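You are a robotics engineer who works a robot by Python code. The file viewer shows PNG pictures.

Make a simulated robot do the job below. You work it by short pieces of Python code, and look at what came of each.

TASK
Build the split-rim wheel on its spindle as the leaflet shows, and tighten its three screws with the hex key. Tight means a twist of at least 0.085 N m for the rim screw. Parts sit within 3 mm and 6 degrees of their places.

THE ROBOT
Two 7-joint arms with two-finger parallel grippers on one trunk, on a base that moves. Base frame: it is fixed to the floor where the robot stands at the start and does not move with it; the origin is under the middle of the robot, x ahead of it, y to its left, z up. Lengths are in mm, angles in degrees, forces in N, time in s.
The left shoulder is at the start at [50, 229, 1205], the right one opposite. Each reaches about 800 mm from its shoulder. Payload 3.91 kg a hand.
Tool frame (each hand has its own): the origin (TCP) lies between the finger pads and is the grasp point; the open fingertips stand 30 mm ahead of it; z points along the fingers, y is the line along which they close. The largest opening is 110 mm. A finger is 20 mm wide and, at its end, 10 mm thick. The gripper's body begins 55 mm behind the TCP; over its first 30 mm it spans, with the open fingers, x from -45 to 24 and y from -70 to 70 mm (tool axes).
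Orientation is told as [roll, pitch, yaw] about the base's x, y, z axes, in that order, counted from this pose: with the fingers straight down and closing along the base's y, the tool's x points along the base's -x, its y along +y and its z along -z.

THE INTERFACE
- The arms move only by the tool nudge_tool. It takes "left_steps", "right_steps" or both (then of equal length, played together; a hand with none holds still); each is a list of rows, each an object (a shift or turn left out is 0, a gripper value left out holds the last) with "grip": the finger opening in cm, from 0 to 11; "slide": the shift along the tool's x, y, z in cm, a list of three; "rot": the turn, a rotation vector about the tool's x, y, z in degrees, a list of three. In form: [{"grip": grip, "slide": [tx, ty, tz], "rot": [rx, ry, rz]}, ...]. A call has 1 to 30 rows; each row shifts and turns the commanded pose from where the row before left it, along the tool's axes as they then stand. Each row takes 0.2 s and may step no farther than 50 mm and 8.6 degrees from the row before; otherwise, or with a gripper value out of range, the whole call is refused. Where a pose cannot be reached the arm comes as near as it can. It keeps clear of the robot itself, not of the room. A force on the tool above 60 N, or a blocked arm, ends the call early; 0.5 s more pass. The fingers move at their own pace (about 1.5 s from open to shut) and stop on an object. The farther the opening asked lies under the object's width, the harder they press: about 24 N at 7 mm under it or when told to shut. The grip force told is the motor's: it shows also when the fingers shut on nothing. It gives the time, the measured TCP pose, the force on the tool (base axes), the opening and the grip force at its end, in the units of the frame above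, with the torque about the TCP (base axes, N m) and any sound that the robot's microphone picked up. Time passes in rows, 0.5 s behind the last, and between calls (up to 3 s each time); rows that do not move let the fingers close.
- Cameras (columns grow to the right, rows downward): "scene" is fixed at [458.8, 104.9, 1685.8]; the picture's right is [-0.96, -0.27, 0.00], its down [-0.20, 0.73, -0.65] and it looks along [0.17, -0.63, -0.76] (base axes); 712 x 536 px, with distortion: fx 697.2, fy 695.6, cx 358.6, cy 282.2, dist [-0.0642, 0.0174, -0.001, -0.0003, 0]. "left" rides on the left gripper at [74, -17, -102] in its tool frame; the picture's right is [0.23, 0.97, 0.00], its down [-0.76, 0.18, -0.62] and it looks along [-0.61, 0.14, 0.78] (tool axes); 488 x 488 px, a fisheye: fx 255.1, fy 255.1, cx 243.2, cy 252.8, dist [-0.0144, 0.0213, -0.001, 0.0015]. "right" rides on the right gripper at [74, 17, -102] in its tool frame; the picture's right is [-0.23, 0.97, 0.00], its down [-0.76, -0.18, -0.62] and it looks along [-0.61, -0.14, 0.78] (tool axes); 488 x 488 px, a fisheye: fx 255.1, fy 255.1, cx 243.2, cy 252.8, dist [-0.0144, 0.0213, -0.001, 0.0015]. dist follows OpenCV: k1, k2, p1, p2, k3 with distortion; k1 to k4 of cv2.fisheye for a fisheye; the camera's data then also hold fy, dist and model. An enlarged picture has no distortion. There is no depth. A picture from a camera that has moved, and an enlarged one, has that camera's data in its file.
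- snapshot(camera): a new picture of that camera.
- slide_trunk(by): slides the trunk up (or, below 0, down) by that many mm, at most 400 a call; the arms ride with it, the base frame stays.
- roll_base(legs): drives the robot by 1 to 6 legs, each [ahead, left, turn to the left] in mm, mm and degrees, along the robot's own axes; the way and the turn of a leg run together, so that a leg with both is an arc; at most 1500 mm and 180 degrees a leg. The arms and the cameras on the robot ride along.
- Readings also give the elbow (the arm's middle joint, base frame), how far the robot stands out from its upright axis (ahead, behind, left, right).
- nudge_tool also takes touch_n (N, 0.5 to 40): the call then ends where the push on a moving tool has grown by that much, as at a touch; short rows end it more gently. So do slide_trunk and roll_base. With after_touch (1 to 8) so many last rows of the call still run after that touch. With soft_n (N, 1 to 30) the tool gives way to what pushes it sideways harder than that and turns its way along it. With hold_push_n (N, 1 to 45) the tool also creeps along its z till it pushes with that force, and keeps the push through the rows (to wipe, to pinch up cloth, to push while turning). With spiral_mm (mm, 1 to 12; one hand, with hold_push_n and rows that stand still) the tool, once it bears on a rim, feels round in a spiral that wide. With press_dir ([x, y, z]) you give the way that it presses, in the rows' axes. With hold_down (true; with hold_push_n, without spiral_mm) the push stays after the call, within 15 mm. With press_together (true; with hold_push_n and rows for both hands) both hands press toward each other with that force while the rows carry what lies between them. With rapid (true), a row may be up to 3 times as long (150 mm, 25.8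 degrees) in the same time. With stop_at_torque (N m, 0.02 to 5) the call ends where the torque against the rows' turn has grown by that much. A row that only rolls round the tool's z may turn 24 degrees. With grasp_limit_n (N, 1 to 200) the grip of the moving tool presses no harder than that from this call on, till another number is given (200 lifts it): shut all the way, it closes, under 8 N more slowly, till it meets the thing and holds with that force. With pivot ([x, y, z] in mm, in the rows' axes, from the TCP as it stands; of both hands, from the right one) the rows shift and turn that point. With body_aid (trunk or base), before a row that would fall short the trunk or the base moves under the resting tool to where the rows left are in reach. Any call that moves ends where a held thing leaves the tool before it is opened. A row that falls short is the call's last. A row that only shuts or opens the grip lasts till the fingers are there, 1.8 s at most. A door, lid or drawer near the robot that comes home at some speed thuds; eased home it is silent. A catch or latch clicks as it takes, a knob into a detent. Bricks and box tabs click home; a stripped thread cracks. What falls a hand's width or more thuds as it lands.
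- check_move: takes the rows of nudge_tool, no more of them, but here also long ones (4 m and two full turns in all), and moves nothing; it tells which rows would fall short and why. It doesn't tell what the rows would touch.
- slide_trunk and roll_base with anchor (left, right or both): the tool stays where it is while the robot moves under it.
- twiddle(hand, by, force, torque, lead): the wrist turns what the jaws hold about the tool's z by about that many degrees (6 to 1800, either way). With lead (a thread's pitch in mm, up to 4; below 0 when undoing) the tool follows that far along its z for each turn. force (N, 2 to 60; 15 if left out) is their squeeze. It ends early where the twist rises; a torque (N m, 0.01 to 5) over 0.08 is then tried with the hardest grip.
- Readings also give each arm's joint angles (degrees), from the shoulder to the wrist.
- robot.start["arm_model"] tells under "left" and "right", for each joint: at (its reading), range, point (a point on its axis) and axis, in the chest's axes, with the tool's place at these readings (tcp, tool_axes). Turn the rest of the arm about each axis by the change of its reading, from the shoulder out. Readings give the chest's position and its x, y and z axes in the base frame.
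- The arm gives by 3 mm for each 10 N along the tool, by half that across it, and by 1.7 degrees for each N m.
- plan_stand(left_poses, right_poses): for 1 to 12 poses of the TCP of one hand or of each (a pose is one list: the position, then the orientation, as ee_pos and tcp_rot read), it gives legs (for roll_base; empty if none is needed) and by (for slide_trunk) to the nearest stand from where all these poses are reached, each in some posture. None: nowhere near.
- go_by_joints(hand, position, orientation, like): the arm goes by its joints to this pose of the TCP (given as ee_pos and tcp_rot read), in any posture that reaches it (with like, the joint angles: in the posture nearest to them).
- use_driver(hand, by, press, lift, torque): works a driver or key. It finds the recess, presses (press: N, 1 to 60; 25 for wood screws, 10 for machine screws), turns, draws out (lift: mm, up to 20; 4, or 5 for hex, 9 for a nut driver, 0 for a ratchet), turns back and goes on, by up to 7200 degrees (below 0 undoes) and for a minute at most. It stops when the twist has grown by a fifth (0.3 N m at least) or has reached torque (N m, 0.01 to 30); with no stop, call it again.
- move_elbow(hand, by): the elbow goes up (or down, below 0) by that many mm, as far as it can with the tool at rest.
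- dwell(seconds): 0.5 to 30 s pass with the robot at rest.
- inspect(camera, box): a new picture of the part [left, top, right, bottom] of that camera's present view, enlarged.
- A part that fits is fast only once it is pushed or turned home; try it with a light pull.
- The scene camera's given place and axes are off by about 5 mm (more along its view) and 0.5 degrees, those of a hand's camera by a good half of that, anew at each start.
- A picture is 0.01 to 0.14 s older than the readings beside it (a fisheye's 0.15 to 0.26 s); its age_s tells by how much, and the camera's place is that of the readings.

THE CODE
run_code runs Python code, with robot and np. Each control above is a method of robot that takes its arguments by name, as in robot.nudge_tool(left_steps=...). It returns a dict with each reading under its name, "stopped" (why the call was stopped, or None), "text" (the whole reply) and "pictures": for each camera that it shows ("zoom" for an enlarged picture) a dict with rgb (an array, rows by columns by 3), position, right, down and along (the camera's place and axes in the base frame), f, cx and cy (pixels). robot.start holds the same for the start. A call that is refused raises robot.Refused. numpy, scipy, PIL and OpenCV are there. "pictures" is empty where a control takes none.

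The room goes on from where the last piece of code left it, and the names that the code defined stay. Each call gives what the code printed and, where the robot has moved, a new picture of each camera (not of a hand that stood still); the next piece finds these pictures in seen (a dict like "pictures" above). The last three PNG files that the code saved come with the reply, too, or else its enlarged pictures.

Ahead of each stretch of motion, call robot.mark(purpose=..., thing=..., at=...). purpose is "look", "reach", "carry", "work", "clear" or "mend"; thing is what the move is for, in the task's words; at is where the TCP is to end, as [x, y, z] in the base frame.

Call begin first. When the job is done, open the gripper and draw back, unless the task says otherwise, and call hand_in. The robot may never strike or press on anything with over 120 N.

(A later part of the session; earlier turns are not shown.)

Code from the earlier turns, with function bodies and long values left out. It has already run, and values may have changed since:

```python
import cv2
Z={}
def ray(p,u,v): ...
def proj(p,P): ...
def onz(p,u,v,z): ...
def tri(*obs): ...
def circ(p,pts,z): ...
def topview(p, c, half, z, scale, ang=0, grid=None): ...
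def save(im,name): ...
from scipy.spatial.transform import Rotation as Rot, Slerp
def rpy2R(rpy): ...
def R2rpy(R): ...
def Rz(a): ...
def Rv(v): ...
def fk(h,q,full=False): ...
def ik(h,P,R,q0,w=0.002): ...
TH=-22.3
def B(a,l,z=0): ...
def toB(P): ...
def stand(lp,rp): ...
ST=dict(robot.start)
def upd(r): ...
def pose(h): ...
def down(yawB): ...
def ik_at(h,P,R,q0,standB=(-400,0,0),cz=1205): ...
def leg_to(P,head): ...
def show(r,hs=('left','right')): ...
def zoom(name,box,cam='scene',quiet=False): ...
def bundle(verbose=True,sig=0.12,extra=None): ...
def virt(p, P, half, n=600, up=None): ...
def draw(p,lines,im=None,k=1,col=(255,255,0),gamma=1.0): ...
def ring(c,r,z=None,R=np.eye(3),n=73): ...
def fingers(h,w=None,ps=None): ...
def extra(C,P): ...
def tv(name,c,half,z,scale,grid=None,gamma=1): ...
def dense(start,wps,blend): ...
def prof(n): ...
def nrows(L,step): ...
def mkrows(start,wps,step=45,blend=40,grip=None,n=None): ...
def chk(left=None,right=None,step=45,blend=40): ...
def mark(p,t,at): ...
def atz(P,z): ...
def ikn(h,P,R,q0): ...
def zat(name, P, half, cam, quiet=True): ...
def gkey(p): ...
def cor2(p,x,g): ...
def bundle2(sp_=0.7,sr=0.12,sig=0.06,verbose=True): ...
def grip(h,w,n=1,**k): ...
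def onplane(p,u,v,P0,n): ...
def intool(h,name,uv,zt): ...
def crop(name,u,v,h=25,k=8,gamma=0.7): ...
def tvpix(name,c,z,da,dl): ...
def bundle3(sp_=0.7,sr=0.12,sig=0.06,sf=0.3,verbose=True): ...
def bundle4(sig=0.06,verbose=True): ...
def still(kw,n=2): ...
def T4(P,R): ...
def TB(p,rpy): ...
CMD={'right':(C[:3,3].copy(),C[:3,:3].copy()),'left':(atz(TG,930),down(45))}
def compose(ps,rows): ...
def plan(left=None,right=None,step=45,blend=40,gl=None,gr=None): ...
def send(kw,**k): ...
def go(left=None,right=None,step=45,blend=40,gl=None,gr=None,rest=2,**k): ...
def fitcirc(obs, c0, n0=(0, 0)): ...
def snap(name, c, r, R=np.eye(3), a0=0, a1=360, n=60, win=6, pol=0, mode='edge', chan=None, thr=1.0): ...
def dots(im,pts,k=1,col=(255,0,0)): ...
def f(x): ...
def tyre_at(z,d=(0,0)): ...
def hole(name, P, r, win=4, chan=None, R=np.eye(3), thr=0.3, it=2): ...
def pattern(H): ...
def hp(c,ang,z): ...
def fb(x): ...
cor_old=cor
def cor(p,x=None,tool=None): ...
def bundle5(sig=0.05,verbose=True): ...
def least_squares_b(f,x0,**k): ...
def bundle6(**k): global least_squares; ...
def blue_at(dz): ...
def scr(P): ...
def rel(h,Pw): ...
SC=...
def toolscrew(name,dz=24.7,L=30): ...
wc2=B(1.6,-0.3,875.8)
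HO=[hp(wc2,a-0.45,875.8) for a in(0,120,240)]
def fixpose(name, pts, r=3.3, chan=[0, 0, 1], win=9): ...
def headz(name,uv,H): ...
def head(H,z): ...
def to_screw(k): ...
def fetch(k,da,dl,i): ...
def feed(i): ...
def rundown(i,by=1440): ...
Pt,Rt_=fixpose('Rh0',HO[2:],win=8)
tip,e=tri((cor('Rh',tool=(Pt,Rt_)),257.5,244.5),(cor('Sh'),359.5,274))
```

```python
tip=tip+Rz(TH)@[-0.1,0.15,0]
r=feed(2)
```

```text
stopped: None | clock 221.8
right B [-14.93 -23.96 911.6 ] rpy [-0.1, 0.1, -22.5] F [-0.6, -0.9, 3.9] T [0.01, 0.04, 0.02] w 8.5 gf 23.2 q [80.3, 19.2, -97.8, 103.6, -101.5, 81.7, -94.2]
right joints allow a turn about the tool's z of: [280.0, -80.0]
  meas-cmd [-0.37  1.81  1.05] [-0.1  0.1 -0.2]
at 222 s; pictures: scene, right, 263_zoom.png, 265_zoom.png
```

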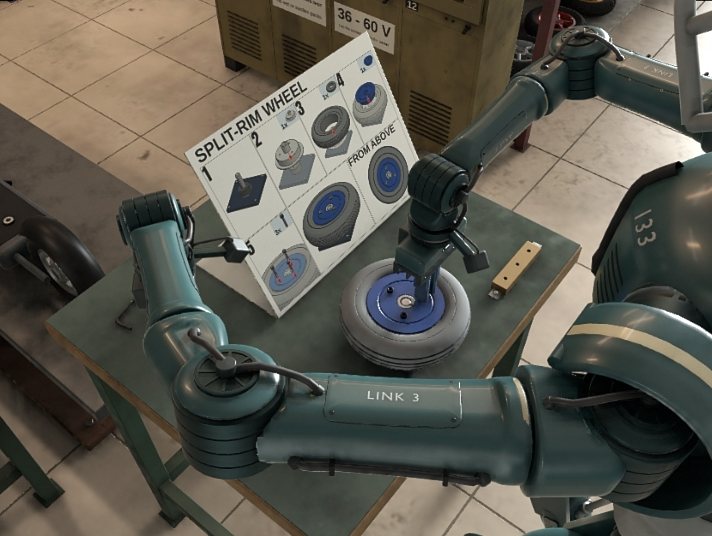

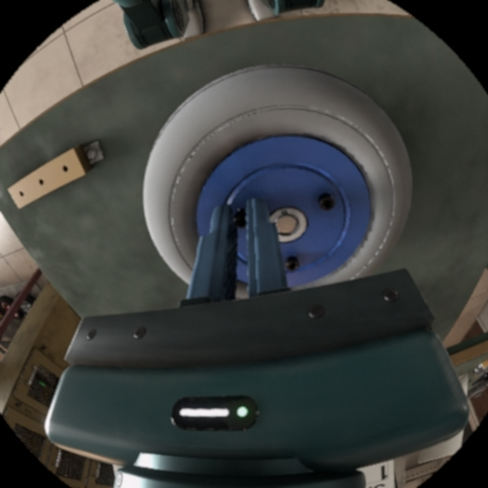

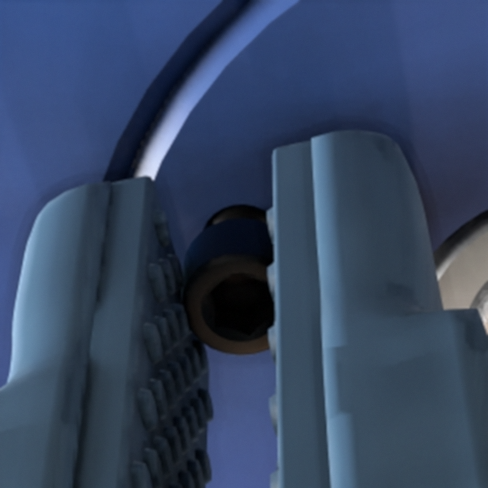

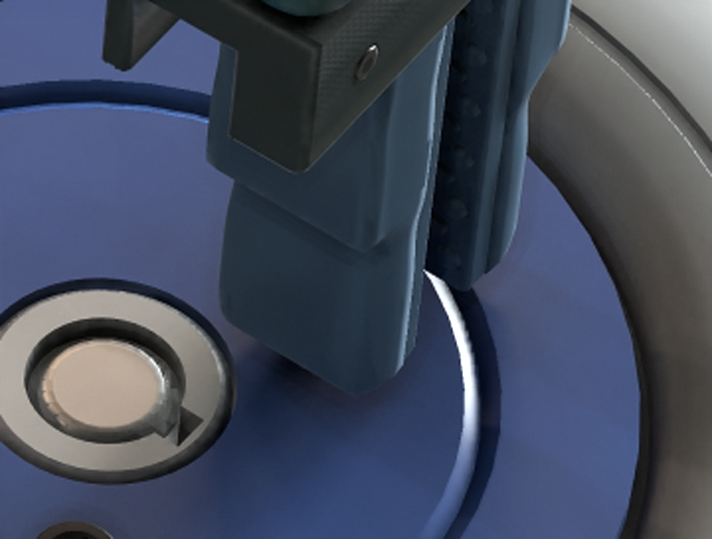

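```python
rundown(2)
zat('Kz',B(372,225,803),62,'scene');zat('Kl',B(372,225,803),70,'left')
save(np.hstack([draw('Kz',[],gamma=.55,k=2)[:976],draw('Kl',[],gamma=.55,k=2)]),'k.png')
```

```text
stopped: the twist at the wrist rose to the torque asked for | clock 292.3
right B [-14.85 -26.52 907.2 ] rpy [-0.4, -0.4, 109.5] F [0.5, 1.2, 0.7] T [0.03, 0.02, 0.0] w 15.7 gf 0.1 q [61.1, 18.8, -77.2, 103.7, -116.0, 98.0, 127.7]
fingers rolled: 1312.0
strokes: 9
stopped: the twist at the wrist rose to the torque asked for
at 292 s; pictures: scene, right, s.png
```

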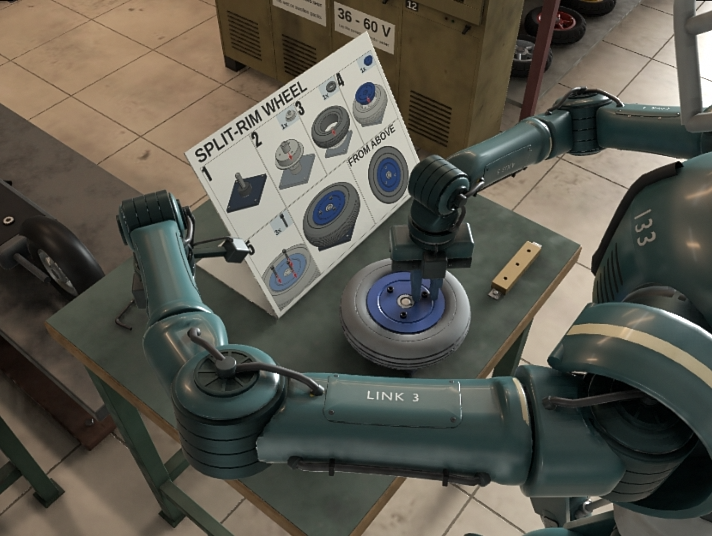

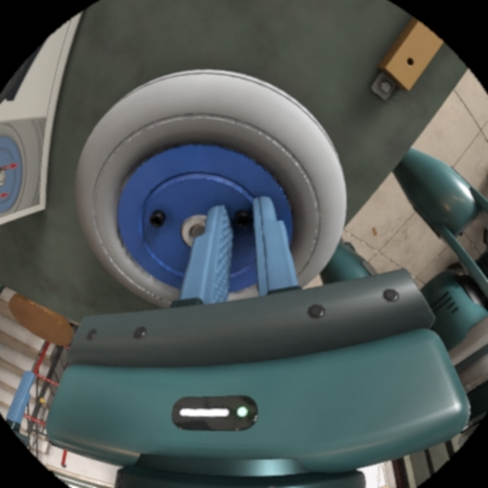

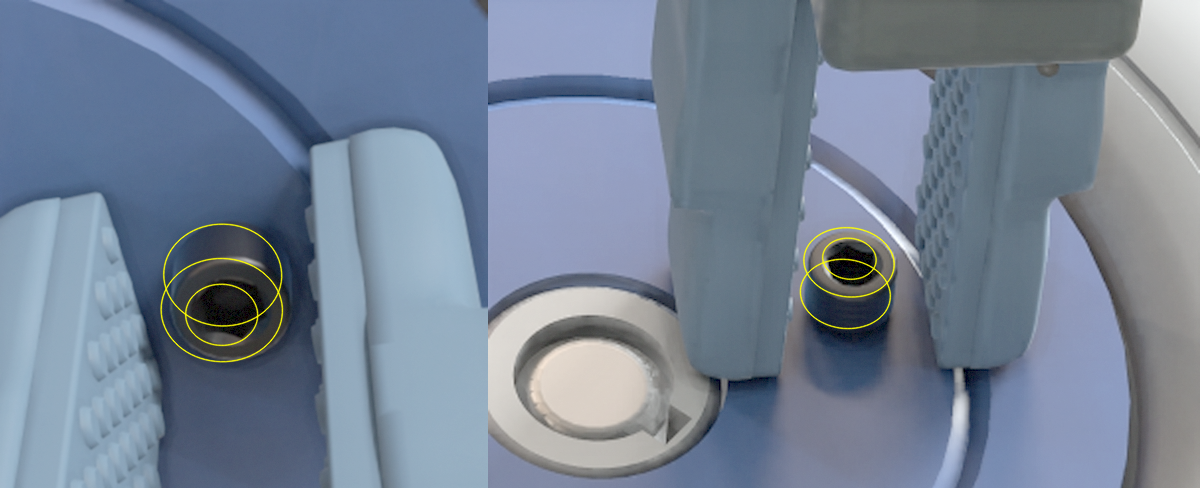

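```python
print('Kz' in Z,'Kl' in Z)
zat('Kz',B(372,225,803),62,'scene');zat('Kl',B(372,225,803),70,'left')
save(np.hstack([draw('Kz',[],gamma=.55,k=2)[:976],draw('Kl',[],gamma=.55,k=2)]),'key1.png')
zat('Sa',atz(wc2,880),42,'scene');save(draw('Sa',[ring(h,3.3) for h in HO],gamma=.45,k=2),'heads1.png')
```

```text
True True
at 292 s; pictures: heads1.png
```

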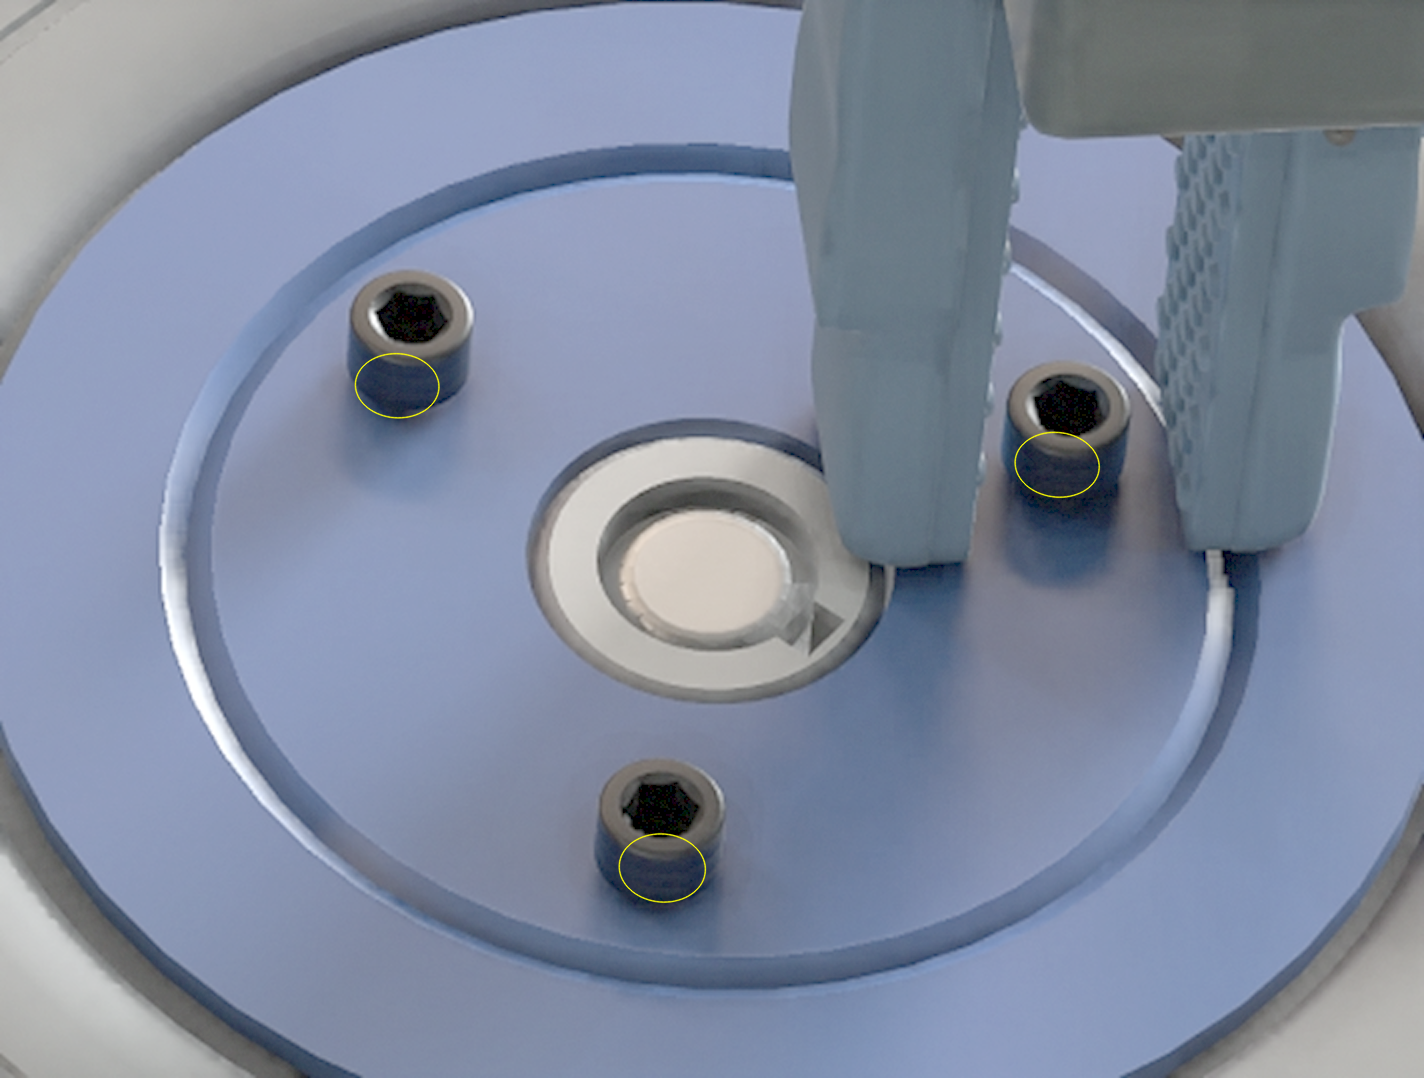

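```python
zoom('Kz2',[108,308,140,336]);zoom('Kz3',[132,274,164,300])
kc=B(370,225,0)
save(np.hstack([tv('key',kc,60,805,7,10,gamma=.55),tv('Kl',kc,60,805,7,10,gamma=.55)]),'key1.png')
save(np.hstack([draw('key',[],gamma=.5,k=3)[900:1300,600:1050],draw('key',[],gamma=.5,k=3)[250:650,1000:1450]]),'key2.png')
```

```text
Kz2 14.90 times {'f': 10388.5, 'cx': 3877.4, 'cy': -331.1}
Kz3 14.90 times {'f': 10388.5, 'cx': 3511.8, 'cy': 196.2}
at 292 s; pictures: key1.png, key2.png
```

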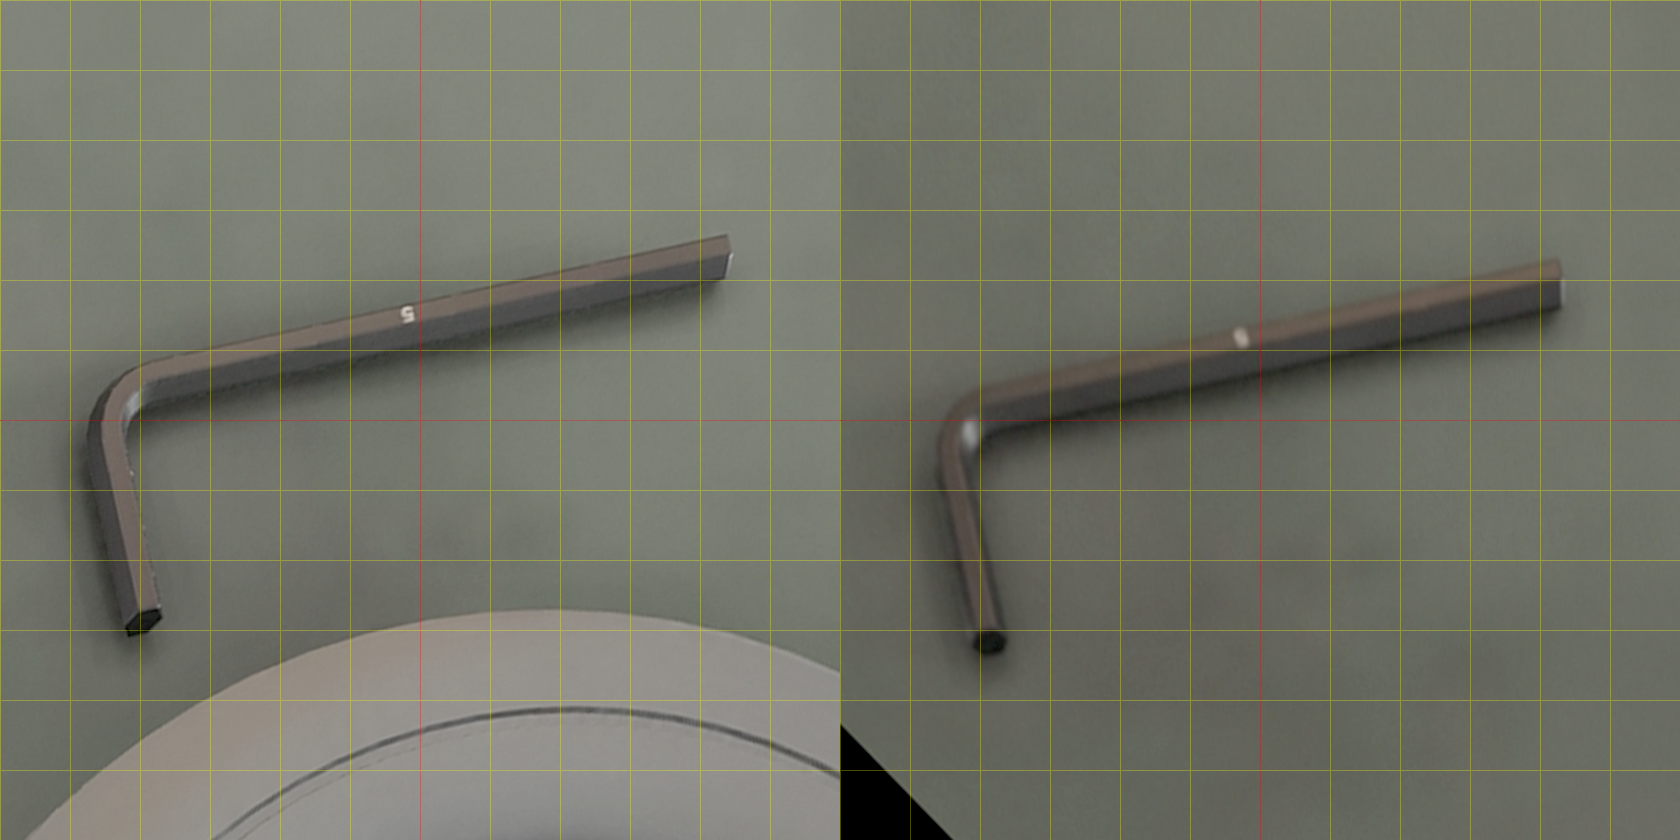

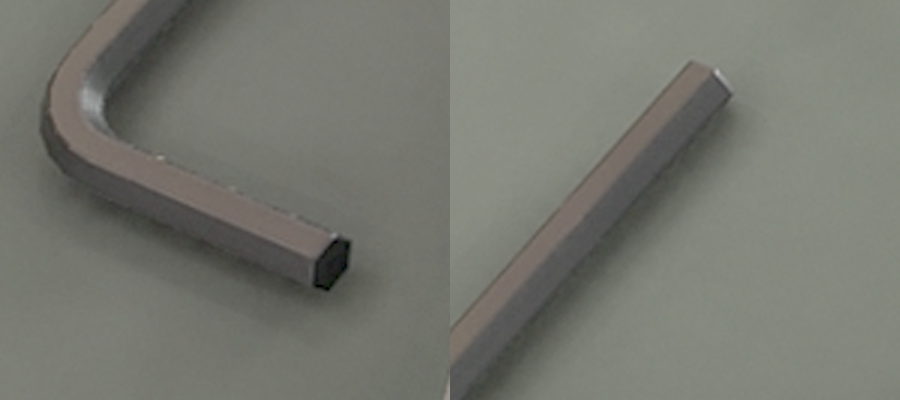

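```python
zoom('Me1',[340,130,488,400],'right');zoom('Me2',[480,380,712,536],'scene')
q=cor('Me1')
L=[]
for z in(500,600,700,800,900):
    L.append(np.array([B(-400+120,l,z) for l in np.linspace(-200,200,9)]))
edge=[np.array([B(-122,l,800) for l in np.linspace(-340,320,30)])]
im=draw('Me1',edge,k=2,gamma=.6)
save(im,'me1.png');save(draw('Me2',edge,gamma=.6),'me2.png')
print(toB(q['position']),ST['stands out'],ST['robot x, y, heading'])
```

```text
Me1 1.05 times {'f': 267.9, 'cx': -36.8, 'cy': 214.7}
Me2 2.96 times {'f': 2063.6, 'cx': -360.7, 'cy': -262.7}
[  21.94  -96.84 1008.34] [625.0, 295.0, 477.0, 368.0] [192.4, -394.9, -22.5]
at 292 s; pictures: me1.png, me2.png
```

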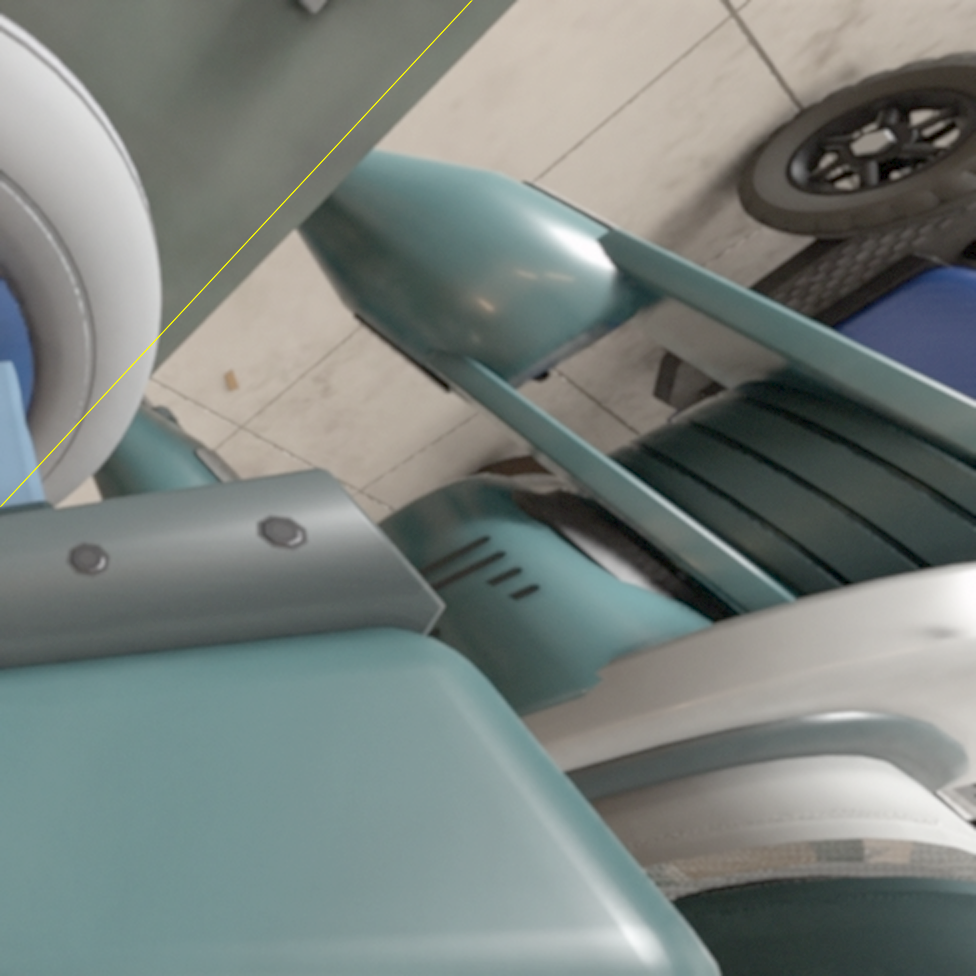

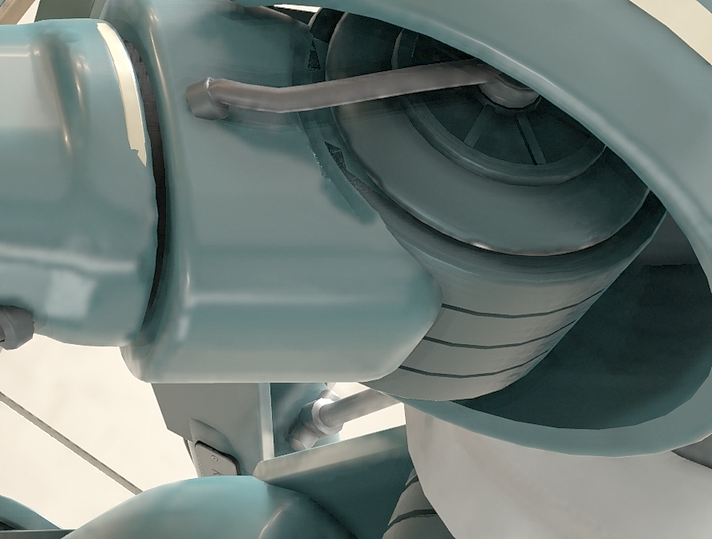

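```python
def stand(lp,rp):
    kw={}
    if lp: kw['left_poses']=[[float(x) for x in p] for p in lp]
    if rp: kw['right_poses']=[[float(x) for x in p] for p in rp]
    r=robot.plan_stand(**kw)
    if r['legs'] is None: return None
    x,y,h=ST['robot x, y, heading'];x=np.array([x,y,0.])
    for a,l,t in r['legs']:
        x=x+Rz(h)@np.array([a,l,0]);h+=t
    return toB(x)[:2],round(h-TH,1),r['by'],r['legs']
for y in(102.3,-77.7):
    kp=[[*B(386,222,830),0,0,TH+y]]
    print(y,stand(kp,None))
    for yy in(0,-120): print('   +',stand(kp,[[*atz(h,970),0,0,TH+yy] for h in HO]))
for a in(420,460,500): print(a,stand([[*B(a,222,830),0,0,TH+102]],None))
print('corner',toB(onz(cor('Lb2'),383,342,800)),toB(onz(cor('r3'),446,100,800)),toB(onz(cor('le3'),388,370,800)))
```

```text
102.3 (array([-325.17,   -6.47]), -60.2, -300.0, [[75.0, 0.0, 0.0], [0.0, 0.0, -60.0]])
   + None
   + None
-77.7 (array([-325.17,   -6.47]), -60.2, -300.0, [[75.0, 0.0, 0.0], [0.0, 0.0, -60.0]])
   + None
   + None
420 (array([-325.17,   -6.47]), -60.2, -300.0, [[75.0, 0.0, 0.0], [0.0, 0.0, -60.0]])
460 None
500 None
corner [-135.8   342.76  800.  ] [-136.19  340.53  800.  ] [-134.32  344.76  800.  ]
at 292 s; pictures: scene
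```

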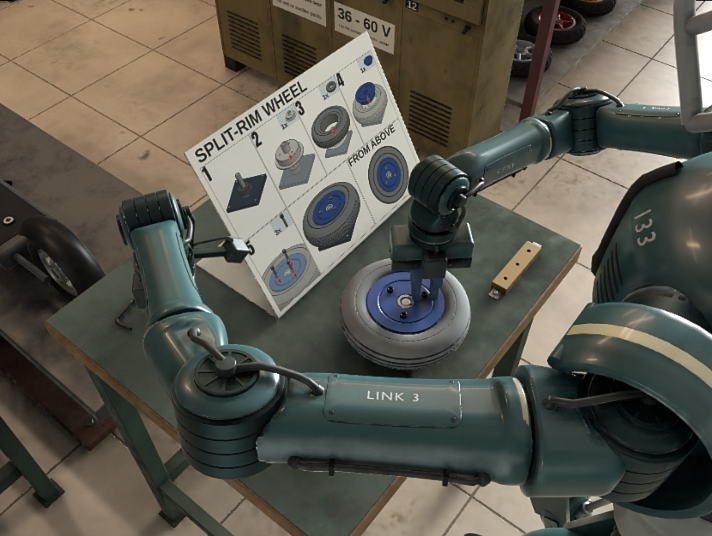

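```python
S2=(-190,555,-60)
def RF(x,y,z,S=S2): return B(S[0],S[1],z)+Rz(TH+S[2])@np.array([x,y,0.])
def keyframe(u,s): u=np.array(u,float);s=np.array(s,float);return np.array([u,s,np.cross(u,s)]).T   # columns u,s,n
KA=-77.7
K0=keyframe(Rz(TH+KA)@[1,0,0],Rz(TH+KA-90)@[1,0,0]);KC0=B(375,270.7,802.5)
G=60;D=35
def left_on(KC,K,back=0): return (KC+K@[G,0,-27.8-back],K.copy())
def right_on(KC,K,back=0): return (KC+K@[D-30-back,0,0],np.array([-K[:,1],np.cross(K[:,0],-K[:,1]),K[:,0]]).T)
def hand_key(phi,tilt,x,y,z,S=S2):
    d=Rz(TH+S[2]+phi)@[1,0,0];t=np.radians(tilt);up=np.array([0,0,1.])
    n=d*np.sin(t)-up*np.cos(t);u=-d*np.cos(t)-up*np.sin(t);K=keyframe(u,np.cross(n,u))
    return RF(x,y,z,S)-K[:,0]*G,K
def track(h,q,wps,S=S2,n=10):
    out=[]
    for a,b in zip(wps[:-1],wps[1:]):
        sl=Slerp([0,1],Rot.from_matrix([a[1],b[1]]))
        for t in np.linspace(0,1,n)[1:]:
            q,e=ik_at(h,a[0]+(b[0]-a[0])*t,sl(t).as_matrix(),q,S)
        out.append(q);print('  ',h,q.round(),round(e,1),'elbow',fk(h,q,True)[2][3].round())
    return out
print('pick yaw',R2rpy(K0)-[0,0,TH], 'pick in robot frame',Rz(-TH-S2[2])@(left_on(KC0,K0)[0]-B(S2[0],S2[1])))
for phi,tilt in[(-60,60),(-70,50),(-45,60)]:
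    print(phi,tilt);KC1,K1=hand_key(phi,tilt,430,60,950)
    ql,e=ik_at('left',*left_on(KC0,K0,100),[85,35,-103,65,-86,72,0],S2)
    track('left',ql,[left_on(KC0,K0,100),left_on(KC0,K0),left_on(KC0,K0,100),left_on(KC1,K1),left_on(KC1,K1,60)])
    qr,e=ik_at('right',*right_on(KC1,K1,90),[83,20,-95,100,-97,84,-120],S2)
    track('right',qr,[right_on(KC1,K1,90),right_on(KC1,K1),(atz(HO[0],980),down(-60)),(atz(HO[1],970),down(-60))])
```

```text
pick yaw [  0.    0.  102.3] pick in robot frame [585.87 328.91 830.3 ]
-60 60
   left [  76.   33. -103.   47.  -84.   67.   -3.] 0.0 elbow [313. 379. -69.]
   left [  87.   39. -103.   59.  -84.   77.    2.] 0.0 elbow [304. 407. -17.]
   left [ 105.   47. -141.  124.  -39.  -17.  124.] 0.0 elbow [267. 447.  43.]
   left [ 115.   61. -146.  131.  -34.   -9.  114.] 0.0 elbow [204. 494.  52.]
   right [  80.   19.  -84.   84.  -74.   75. -148.] 0.0 elbow [ 346. -309.  -49.]
   right [  89.   12.  -96.   54.  -87.   85. -138.] 0.0 elbow [ 358. -272.   -7.]
   right [  89.   23.  -97.   74.  -89.   83. -129.] 0.0 elbow [ 344. -330.   -7.]
-70 50
   left [  76.   33. -103.   47.  -84.   67.   -3.] 0.0 elbow [313. 379. -69.]
   left [  87.   39. -103.   59.  -84.   77.    2.] 0.0 elbow [304. 407. -17.]
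   left [ 113.   41. -143.  119.  -56.   -0.  144.] 0.0 elbow [277. 425.  80.]
   left [ 120.   55. -142.  125.  -57.   11.  141.] 0.0 elbow [219. 477.  79.]
   right [  72.   25.  -78.   90.  -75.   68. -143.] 0.0 elbow [ 326. -344.  -84.]
   right [  87.   12.  -92.   54.  -90.   86. -138.] 0.0 elbow [ 357. -273.  -15.]
   right [  87.   23.  -93.   74.  -92.   85. -129.] 0.0 elbow [ 343. -331.  -18.]
-45 60
   left [  76.   33. -103.   47.  -84.   67.   -3.] 0.0 elbow [313. 379. -69.]
   left [  87.   39. -103.   59.  -84.   77.    2.] 0.0 elbow [304. 407. -17.]
   left [ 106.   40. -143.  131.  -20.  -40.  117.] 0.0 elbow [289. 420.  51.]
   left [ 112.   55. -146.  141.  -17.  -36.  105.] 0.0 elbow [229. 477.  53.]
   right [  77.   12.  -77.   74.  -77.   88. -164.] 0.0 elbow [ 350. -275.  -67.]
   right [  86.   12.  -88.   54.  -94.   88. -138.] 0.0 elbow [ 357. -273.  -23.]
   right [  84.   23.  -89.   74.  -95.   87. -129.] 0.0 elbow [ 342. -331.  -30.]
at 292 s; pictures: none, as the robot has not moved
```

```python
for phi,tilt,x,y,z in[(-90,40,470,40,980),(-80,35,470,40,980),(-90,45,480,20,1000),(-100,40,470,40,980)]:
    print(phi,tilt,x,y,z);KC1,K1=hand_key(phi,tilt,x,y,z);print('  key corner',toB(KC1),'left',toB(left_on(KC1,K1)[0]),'right',toB(right_on(KC1,K1)[0]))
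    ql,e=ik_at('left',*left_on(KC0,K0,100),[85,35,-103,65,-86,72,0],S2)
    track('left',ql,[left_on(KC0,K0,100),left_on(KC1,K1),left_on(KC1,K1,60)])
    qr,e=ik_at('right',*right_on(KC1,K1,90),[83,20,-95,100,-97,84,-120],S2)
    track('right',qr,[right_on(KC1,K1,90),right_on(KC1,K1,89),right_on(KC1,K1),(atz(HO[0],980),down(-60))])
```

```text
-90 40 470 40 980
  key corner [  39.84  144.99 1018.57] left [  95.12  176.9  1001.3 ] right [  43.15  146.9  1015.35]
   left [  94.   41. -106.   99.  -60.   45.  133.] 0.0 elbow [298. 416.  12.]
   left [  98.   47. -103.  101.  -56.   52.  130.] 0.0 elbow [274. 443.  28.]
   right [  72.   45.  -68.  101.  -68.   62. -133.] 0.0 elbow [ 273. -436.  -63.]
   right [  69.   35.  -74.   97.  -77.   54. -130.] 0.0 elbow [ 298. -393.  -90.]
   right [  87.   12.  -92.   54.  -90.   86. -138.] 0.0 elbow [ 357. -273.  -15.]
-80 35 470 40 980
  key corner [  41.99  136.38 1014.41] left [  91.86  178.22 1002.77] right [  45.13  139.01 1011.55]
   left [ 107.   36. -121.  104.  -63.   35.  150.] 0.0 elbow [301. 399.  67.]
   left [ 113.   44. -119.  107.  -59.   42.  147.] 0.0 elbow [271. 431.  83.]
   right [  73.   41.  -71.   87.  -55.   68. -154.] 0.0 elbow [ 287. -419.  -65.]
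   right [  70.   33.  -75.   88.  -61.   58. -151.] 0.0 elbow [ 305. -382.  -90.]
   right [  90.   12.  -98.   54.  -85.   83. -138.] 0.0 elbow [ 358. -272.   -3.]
-90 45 480 20 1000
  key corner [  30.58  128.09 1042.43] left [  84.34  159.14 1019.66] right [  33.64  129.86 1038.89]
   left [  91.   39. -101.   96.  -57.   45.  130.] 0.0 elbow [302. 410.   3.]
   left [ 95.  46. -99.  98. -53.  52. 128.] 0.0 elbow [279. 438.  18.]
   right [  78.   44.  -69.   98.  -68.   69. -131.] 0.0 elbow [ 282. -431.  -40.]
   right [  74.   36.  -74.   96.  -77.   60. -128.] 0.0 elbow [ 304. -394.  -68.]
   right [  87.   12.  -92.   54.  -91.   86. -138.] 0.0 elbow [ 357. -273.  -15.]
-100 40 470 40 980
  key corner [  36.45  152.25 1018.57] left [  96.43  174.08 1001.3 ] right [  40.05  153.56 1015.35]
   left [  90.   38. -101.   92.  -56.   54.  120.] 0.0 elbow [306. 405.  -2.]
   left [ 95.  43. -99.  92. -52.  62. 118.] 0.0 elbow [289. 427.  16.]
   right [  74.   51.  -72.  112.  -77.   52. -117.] 0.0 elbow [ 255. -456.  -52.]
   right [  71.   39.  -78.  105.  -88.   46. -112.] 0.0 elbow [ 291. -407.  -80.]
   right [  88.   12.  -93.   54.  -90.   86. -138.] 0.0 elbow [ 357. -273.  -13.]
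at 292 s; pictures: none, as the robot has not moved
```

```python
x_,y_,h_=ST['robot x, y, heading'];S1=(*toB([x_,y_,0])[:2],h_-TH)
def moveS(ps,Sa,Sb):
    # the same robot-relative pose, from stand Sa to stand Sb
    Rr=Rz(Sb[2]-Sa[2]);return B(Sb[0],Sb[1])+Rr@(ps[0]-B(Sa[0],Sa[1])),Rr@ps[1]
KC1,K1=hand_key(-90,45,480,20,965)
Lp=moveS(left_on(KC0,K0,85),S2,S1);Rp=moveS(right_on(KC1,K1,95),S2,S1)
CMD['right']=pose('right');CMD['left']=pose('left');P,R=CMD['right'];y0=ST['right_tcp_rot'][2]-TH-360
print(toB(Lp[0]),toB(Rp[0]),y0)
Rw=[(atz(P,945),down(y0+25)),(P+(Rp[0]-P)*0.6+[0,0,10],down(y0*0.35)),Rp]
Lw=[((CMD['left'][0]+Lp[0])/2+[0,0,5],down(104)),Lp]
kw=plan(left=Lw,right=Rw,step=85,blend=30,gl=22,gr=24);print(len(kw['left_steps']))
print(robot.check_move(**kw)['text'])
```

```text
[186.84 320.65 915.3 ] [  79.52  -93.95 1071.07] -228.2
19
every row is in reach
at 292 s; pictures: scene
```

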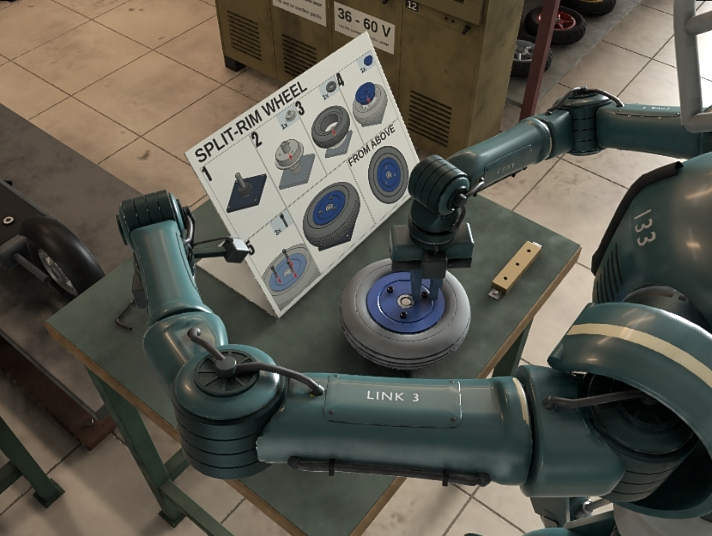

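```python
mark('reach','hex key',left_on(KC0,K0)[0])
r=send(still(kw,1),rapid=True)
zat('Sb',atz(wc2,880),42,'scene');save(draw('Sb',sum([head(h,883.6) for h in HO],[]),gamma=.5,k=2),'heads2.png')
```

```text
stopped: None | clock 296.6
left B [185.85 321.9  916.  ] rpy [-0.3, -0.2, 140.1] F [-0.3, -0.5, 0.5] T [0.03, -0.02, -0.05] w 22.2 gf 0.1 q [87.9, 38.2, -106.1, 58.4, -82.4, 74.6, 2.1]
right B [  80.    -93.32 1072.  ] rpy [45.2, 0.0, -22.2] F [0.3, -0.2, 0.0] T [0.0, -0.03, 0.03] w 23.6 gf 0.2 q [68.0, 42.3, -58.8, 98.2, -75.2, 72.7, -131.0]
left joints allow a turn about the tool's z of: [170.0, -170.0]
right joints allow a turn about the tool's z of: [350.0, -40.0]
  meas-cmd [-0.99  1.25  0.7 ] [0.35 0.1  0.3 ]
  meas-cmd [0.47 0.63 0.93] [ 0.2 -0.   0.3]
at 297 s; pictures: scene, right, left, heads2.png
```

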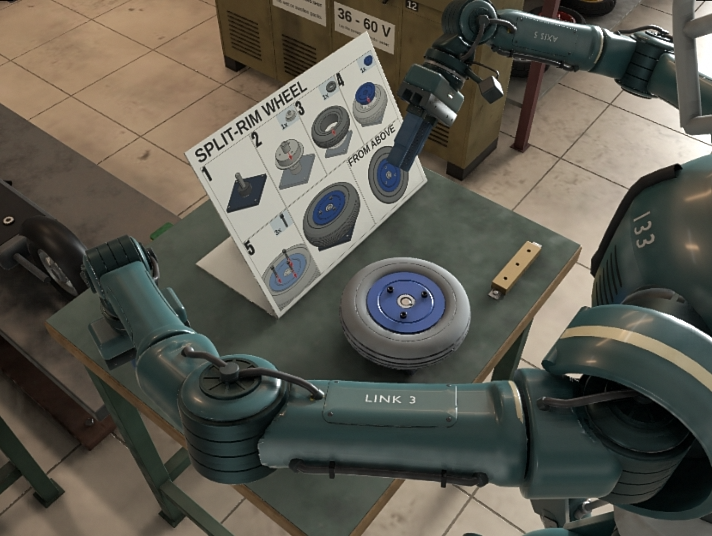

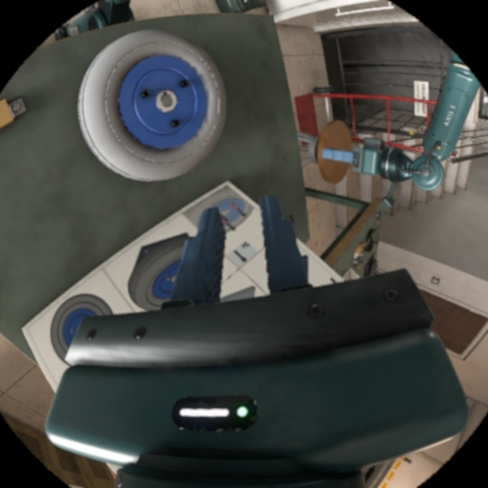

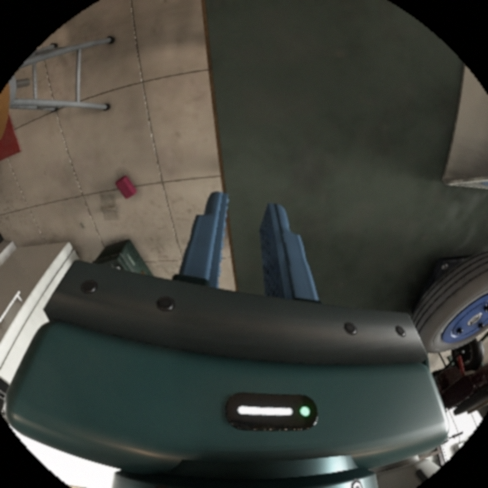

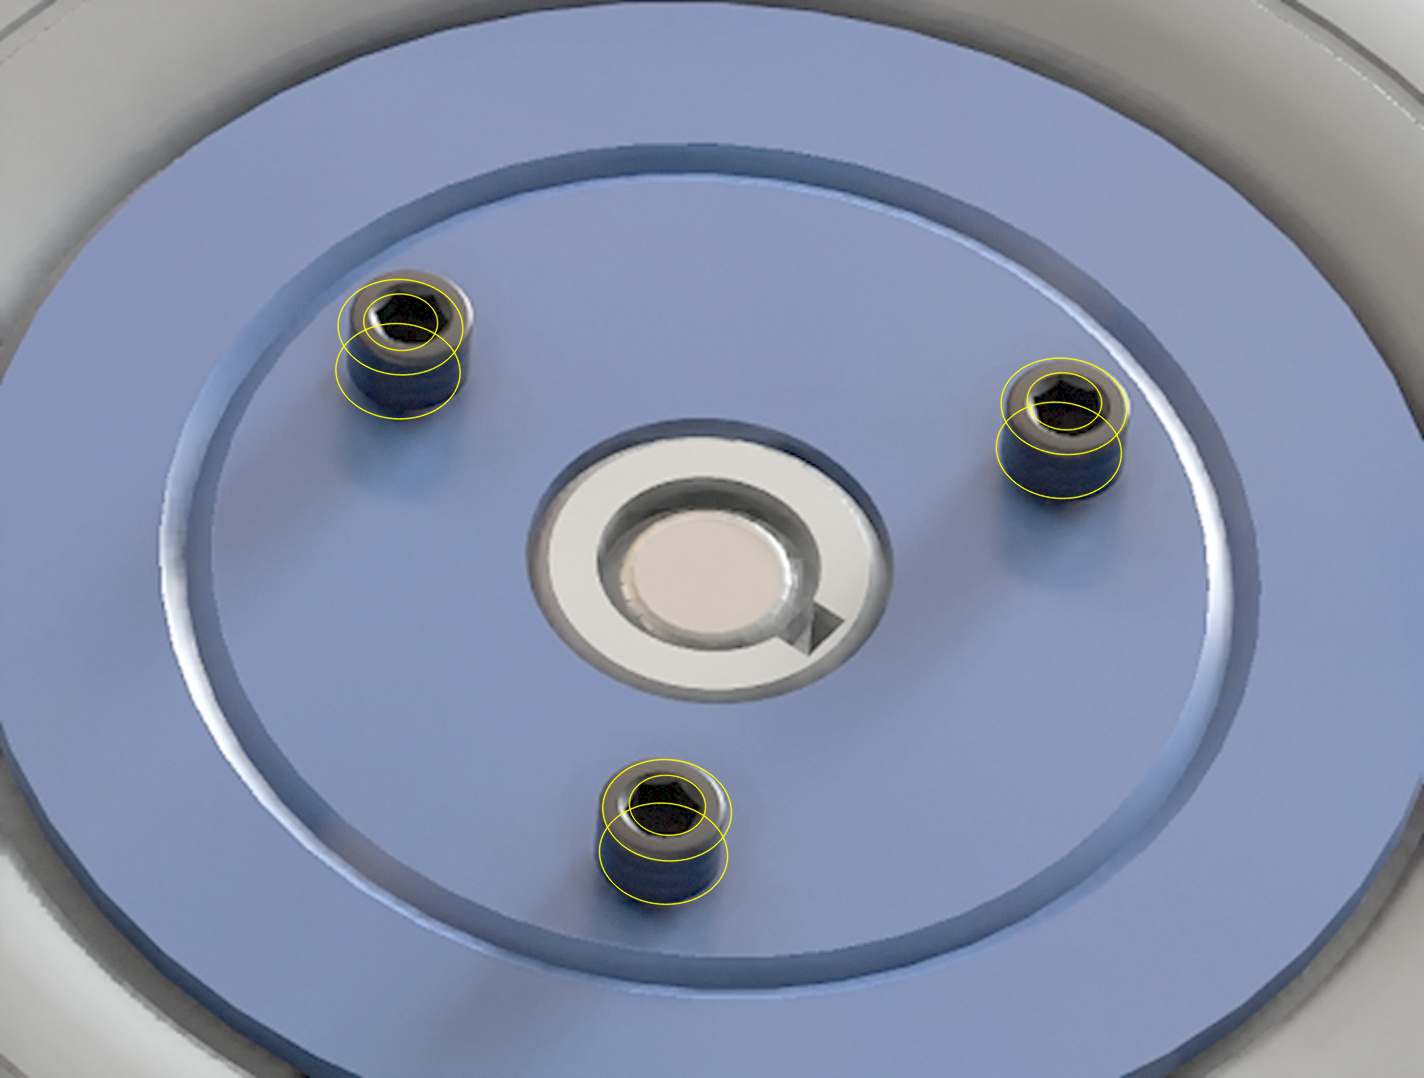

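```python
HD=[onz(cor('Sb'),u/2,v/2,883.6) for u,v in[(411,314),(661,804),(1069,406)]];print(pattern(HD))
sn=dict(seen['left']);sn['cam']='left';q=cor_old(sn)
print('floor things',[toB(onz(q,*uv,0)).round() for uv in[(112,40),(107,106),(126,186),(135,245)]],'cabinet corner at z 0/900',toB(onz(q,72,244,0)).round(),toB(onz(q,72,244,900)).round())
def leg(Sa,Sb):
    d=(Rz(-Sa[2])@np.array([Sb[0]-Sa[0],Sb[1]-Sa[1],0]))[:2];t=np.radians(Sb[2]-Sa[2])
    M=np.array([[np.sin(t)/t,-(1-np.cos(t))/t],[(1-np.cos(t))/t,np.sin(t)/t]]);v=np.linalg.solve(M,d);return [float(v[0]),float(v[1]),float(Sb[2]-Sa[2])]
Sm=(-410,325,-22);legs=[leg(S1,Sm),leg(Sm,S2)];print(legs)
r=upd(robot.roll_base(legs=legs));show(r);x_,y_,h_=ST['robot x, y, heading'];S2r=(*toB([x_,y_,0])[:2],h_-TH);print(S2r)
r=upd(robot.dwell(seconds=0.6))
zat('Kp',KC0+K0@[45,8,0],62,'left')
```

```text
(array([  1.35,  -0.53, 883.6 ]), array([30.  , 29.89, 29.96]), array([  -2.19,  117.78, -122.4 ]))
floor things [array([531., 812.,   0.]), array([262., 889.,   0.]), array([-119.,  898.,   -0.]), array([-458.,  960.,    0.])] cabinet corner at z 0/900 [-415. 1395.   -0.] [183. 442. 900.]
[[-73.85476288194909, 325.08128355740274, -21.8], [15.423662795911124, 323.81852910690236, -38.0]]
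stopped: stopped in leg 2: the robot was blocked (the scanner: something stands in the base's way); the commanded pose is now the measured one | clock 302.5
left B [273.51 395.68 917.  ] rpy [-0.1, 0.2, 114.7] F [-0.5, 0.1, -0.2] T [-0.04, 0.01, -0.04] w 22.2 gf 0.1 q [87.9, 38.4, -106.0, 58.8, -82.5, 74.1, 2.1]
right B [   1.18   66.96 1071.9 ] rpy [45.2, -0.2, -47.5] F [1.0, 0.4, 0.6] T [0.01, 0.0, 0.01] w 23.6 gf 0.0 q [68.1, 42.3, -58.8, 98.1, -75.2, 72.8, -131.0]
stops so far: 1
stopped in leg 2: the robot was blocked (the scanner: something stands in the base's way); the commanded pose is now the measured one
(np.float64(-394.4708138618803), np.float64(348.0460846082682), -25.599999999999998)
at 303 s; pictures: scene, right, left, 306_zoom.png
```

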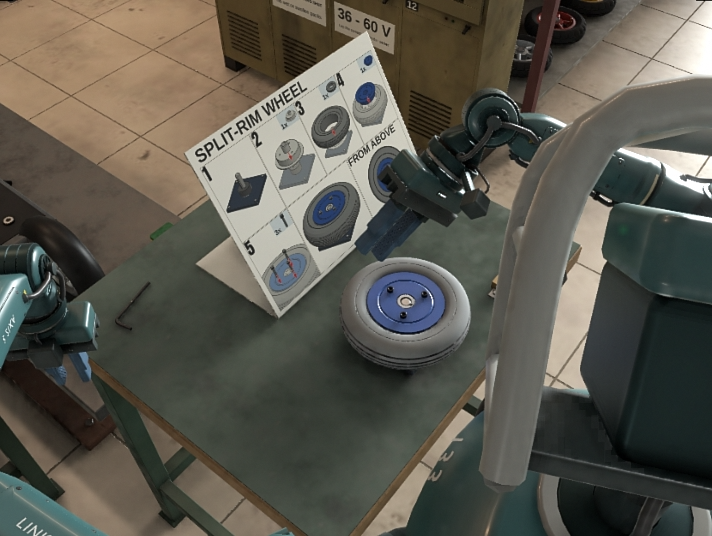

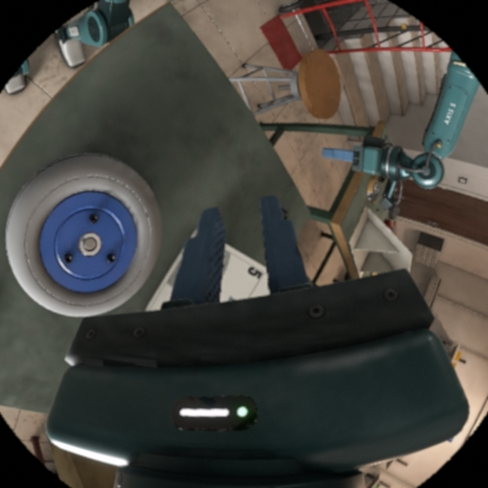

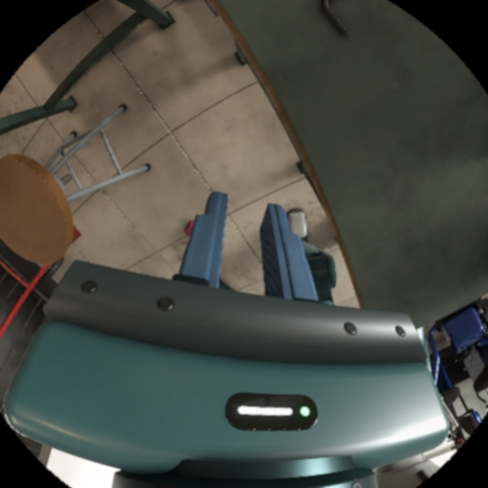

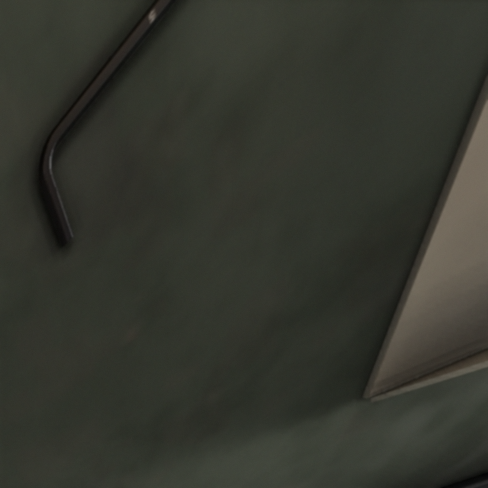

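```python
print(r['text'])
def full(cam):
    p=dict(robot.snapshot(camera=cam)['pictures'][cam]);p['cam']=cam;return cor_old(p)
ims=[]
for cam in('left','right'):
    im=topview(full(cam),B(-100,500),800,0,0.6,TH,100);n=im.shape[0]
    def px(a,l): return (int(n/2-(l-500)*0.6),int(n/2-(a+100)*0.6))
    cv2.circle(im,px(*S2r[:2]),int(295*0.6),(0,255,255),1);cv2.circle(im,px(*S2r[:2]),3,(0,255,255),-1);cv2.circle(im,px(*S2[:2]),int(295*.6),(0,255,0),1)
    cv2.polylines(im,[np.array([px(-135,342),px(-135,-345),px(465,-345),px(465,342)])],True,(255,0,255),1);ims.append(im)
save(np.hstack(ims),'floor2.png')
```

```text
clock: 303.1
left_ee_pos: [968.1, -278.8, 917.0]
left_tcp_rot: [-0.1, 0.2, 114.7]
left_contact_force: [-0.7, 0.9, -0.4]
left_mean force: [0.23, -0.56, 0.33]
left_torque: [0.01, 0.0, -0.01]
left_grip_width: 22.2
left_gripper_force: 0.1
left_joint angles: [87.9, 38.4, -106.0, 58.8, -82.5, 74.1, 2.1]
left_elbow: [839.3, -18.3, 1183.6]
right_ee_pos: [591.5, -479.6, 1071.9]
right_tcp_rot: [45.2, -0.2, -47.5]
right_contact_force: [-0.2, 0.2, -0.3]
right_mean force: [-0.23, -0.08, -0.3]
right_torque: [0.02, 0.02, -0.02]
right_grip_width: 23.6
right_gripper_force: 0.0
right_joint angles: [68.1, 42.3, -58.8, 98.1, -75.2, 72.8, -131.0]
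right_elbow: [203.2, -559.1, 1121.4]
trunk travel left (down, up): [-419.0, 84.0]
robot x, y, heading: [332.1, -69.3, -47.9]
stands out: [685.0, 295.0, 472.0, 498.0]
chest position: [331.7, -67.0, 1198.3]
chest axes: [[0.6729, -0.7397, 0.0], [0.7397, 0.6729, 0.0], [0.0, 0.0, 1.0]]
stops so far: 1
at 303 s; pictures: floor2.png
```

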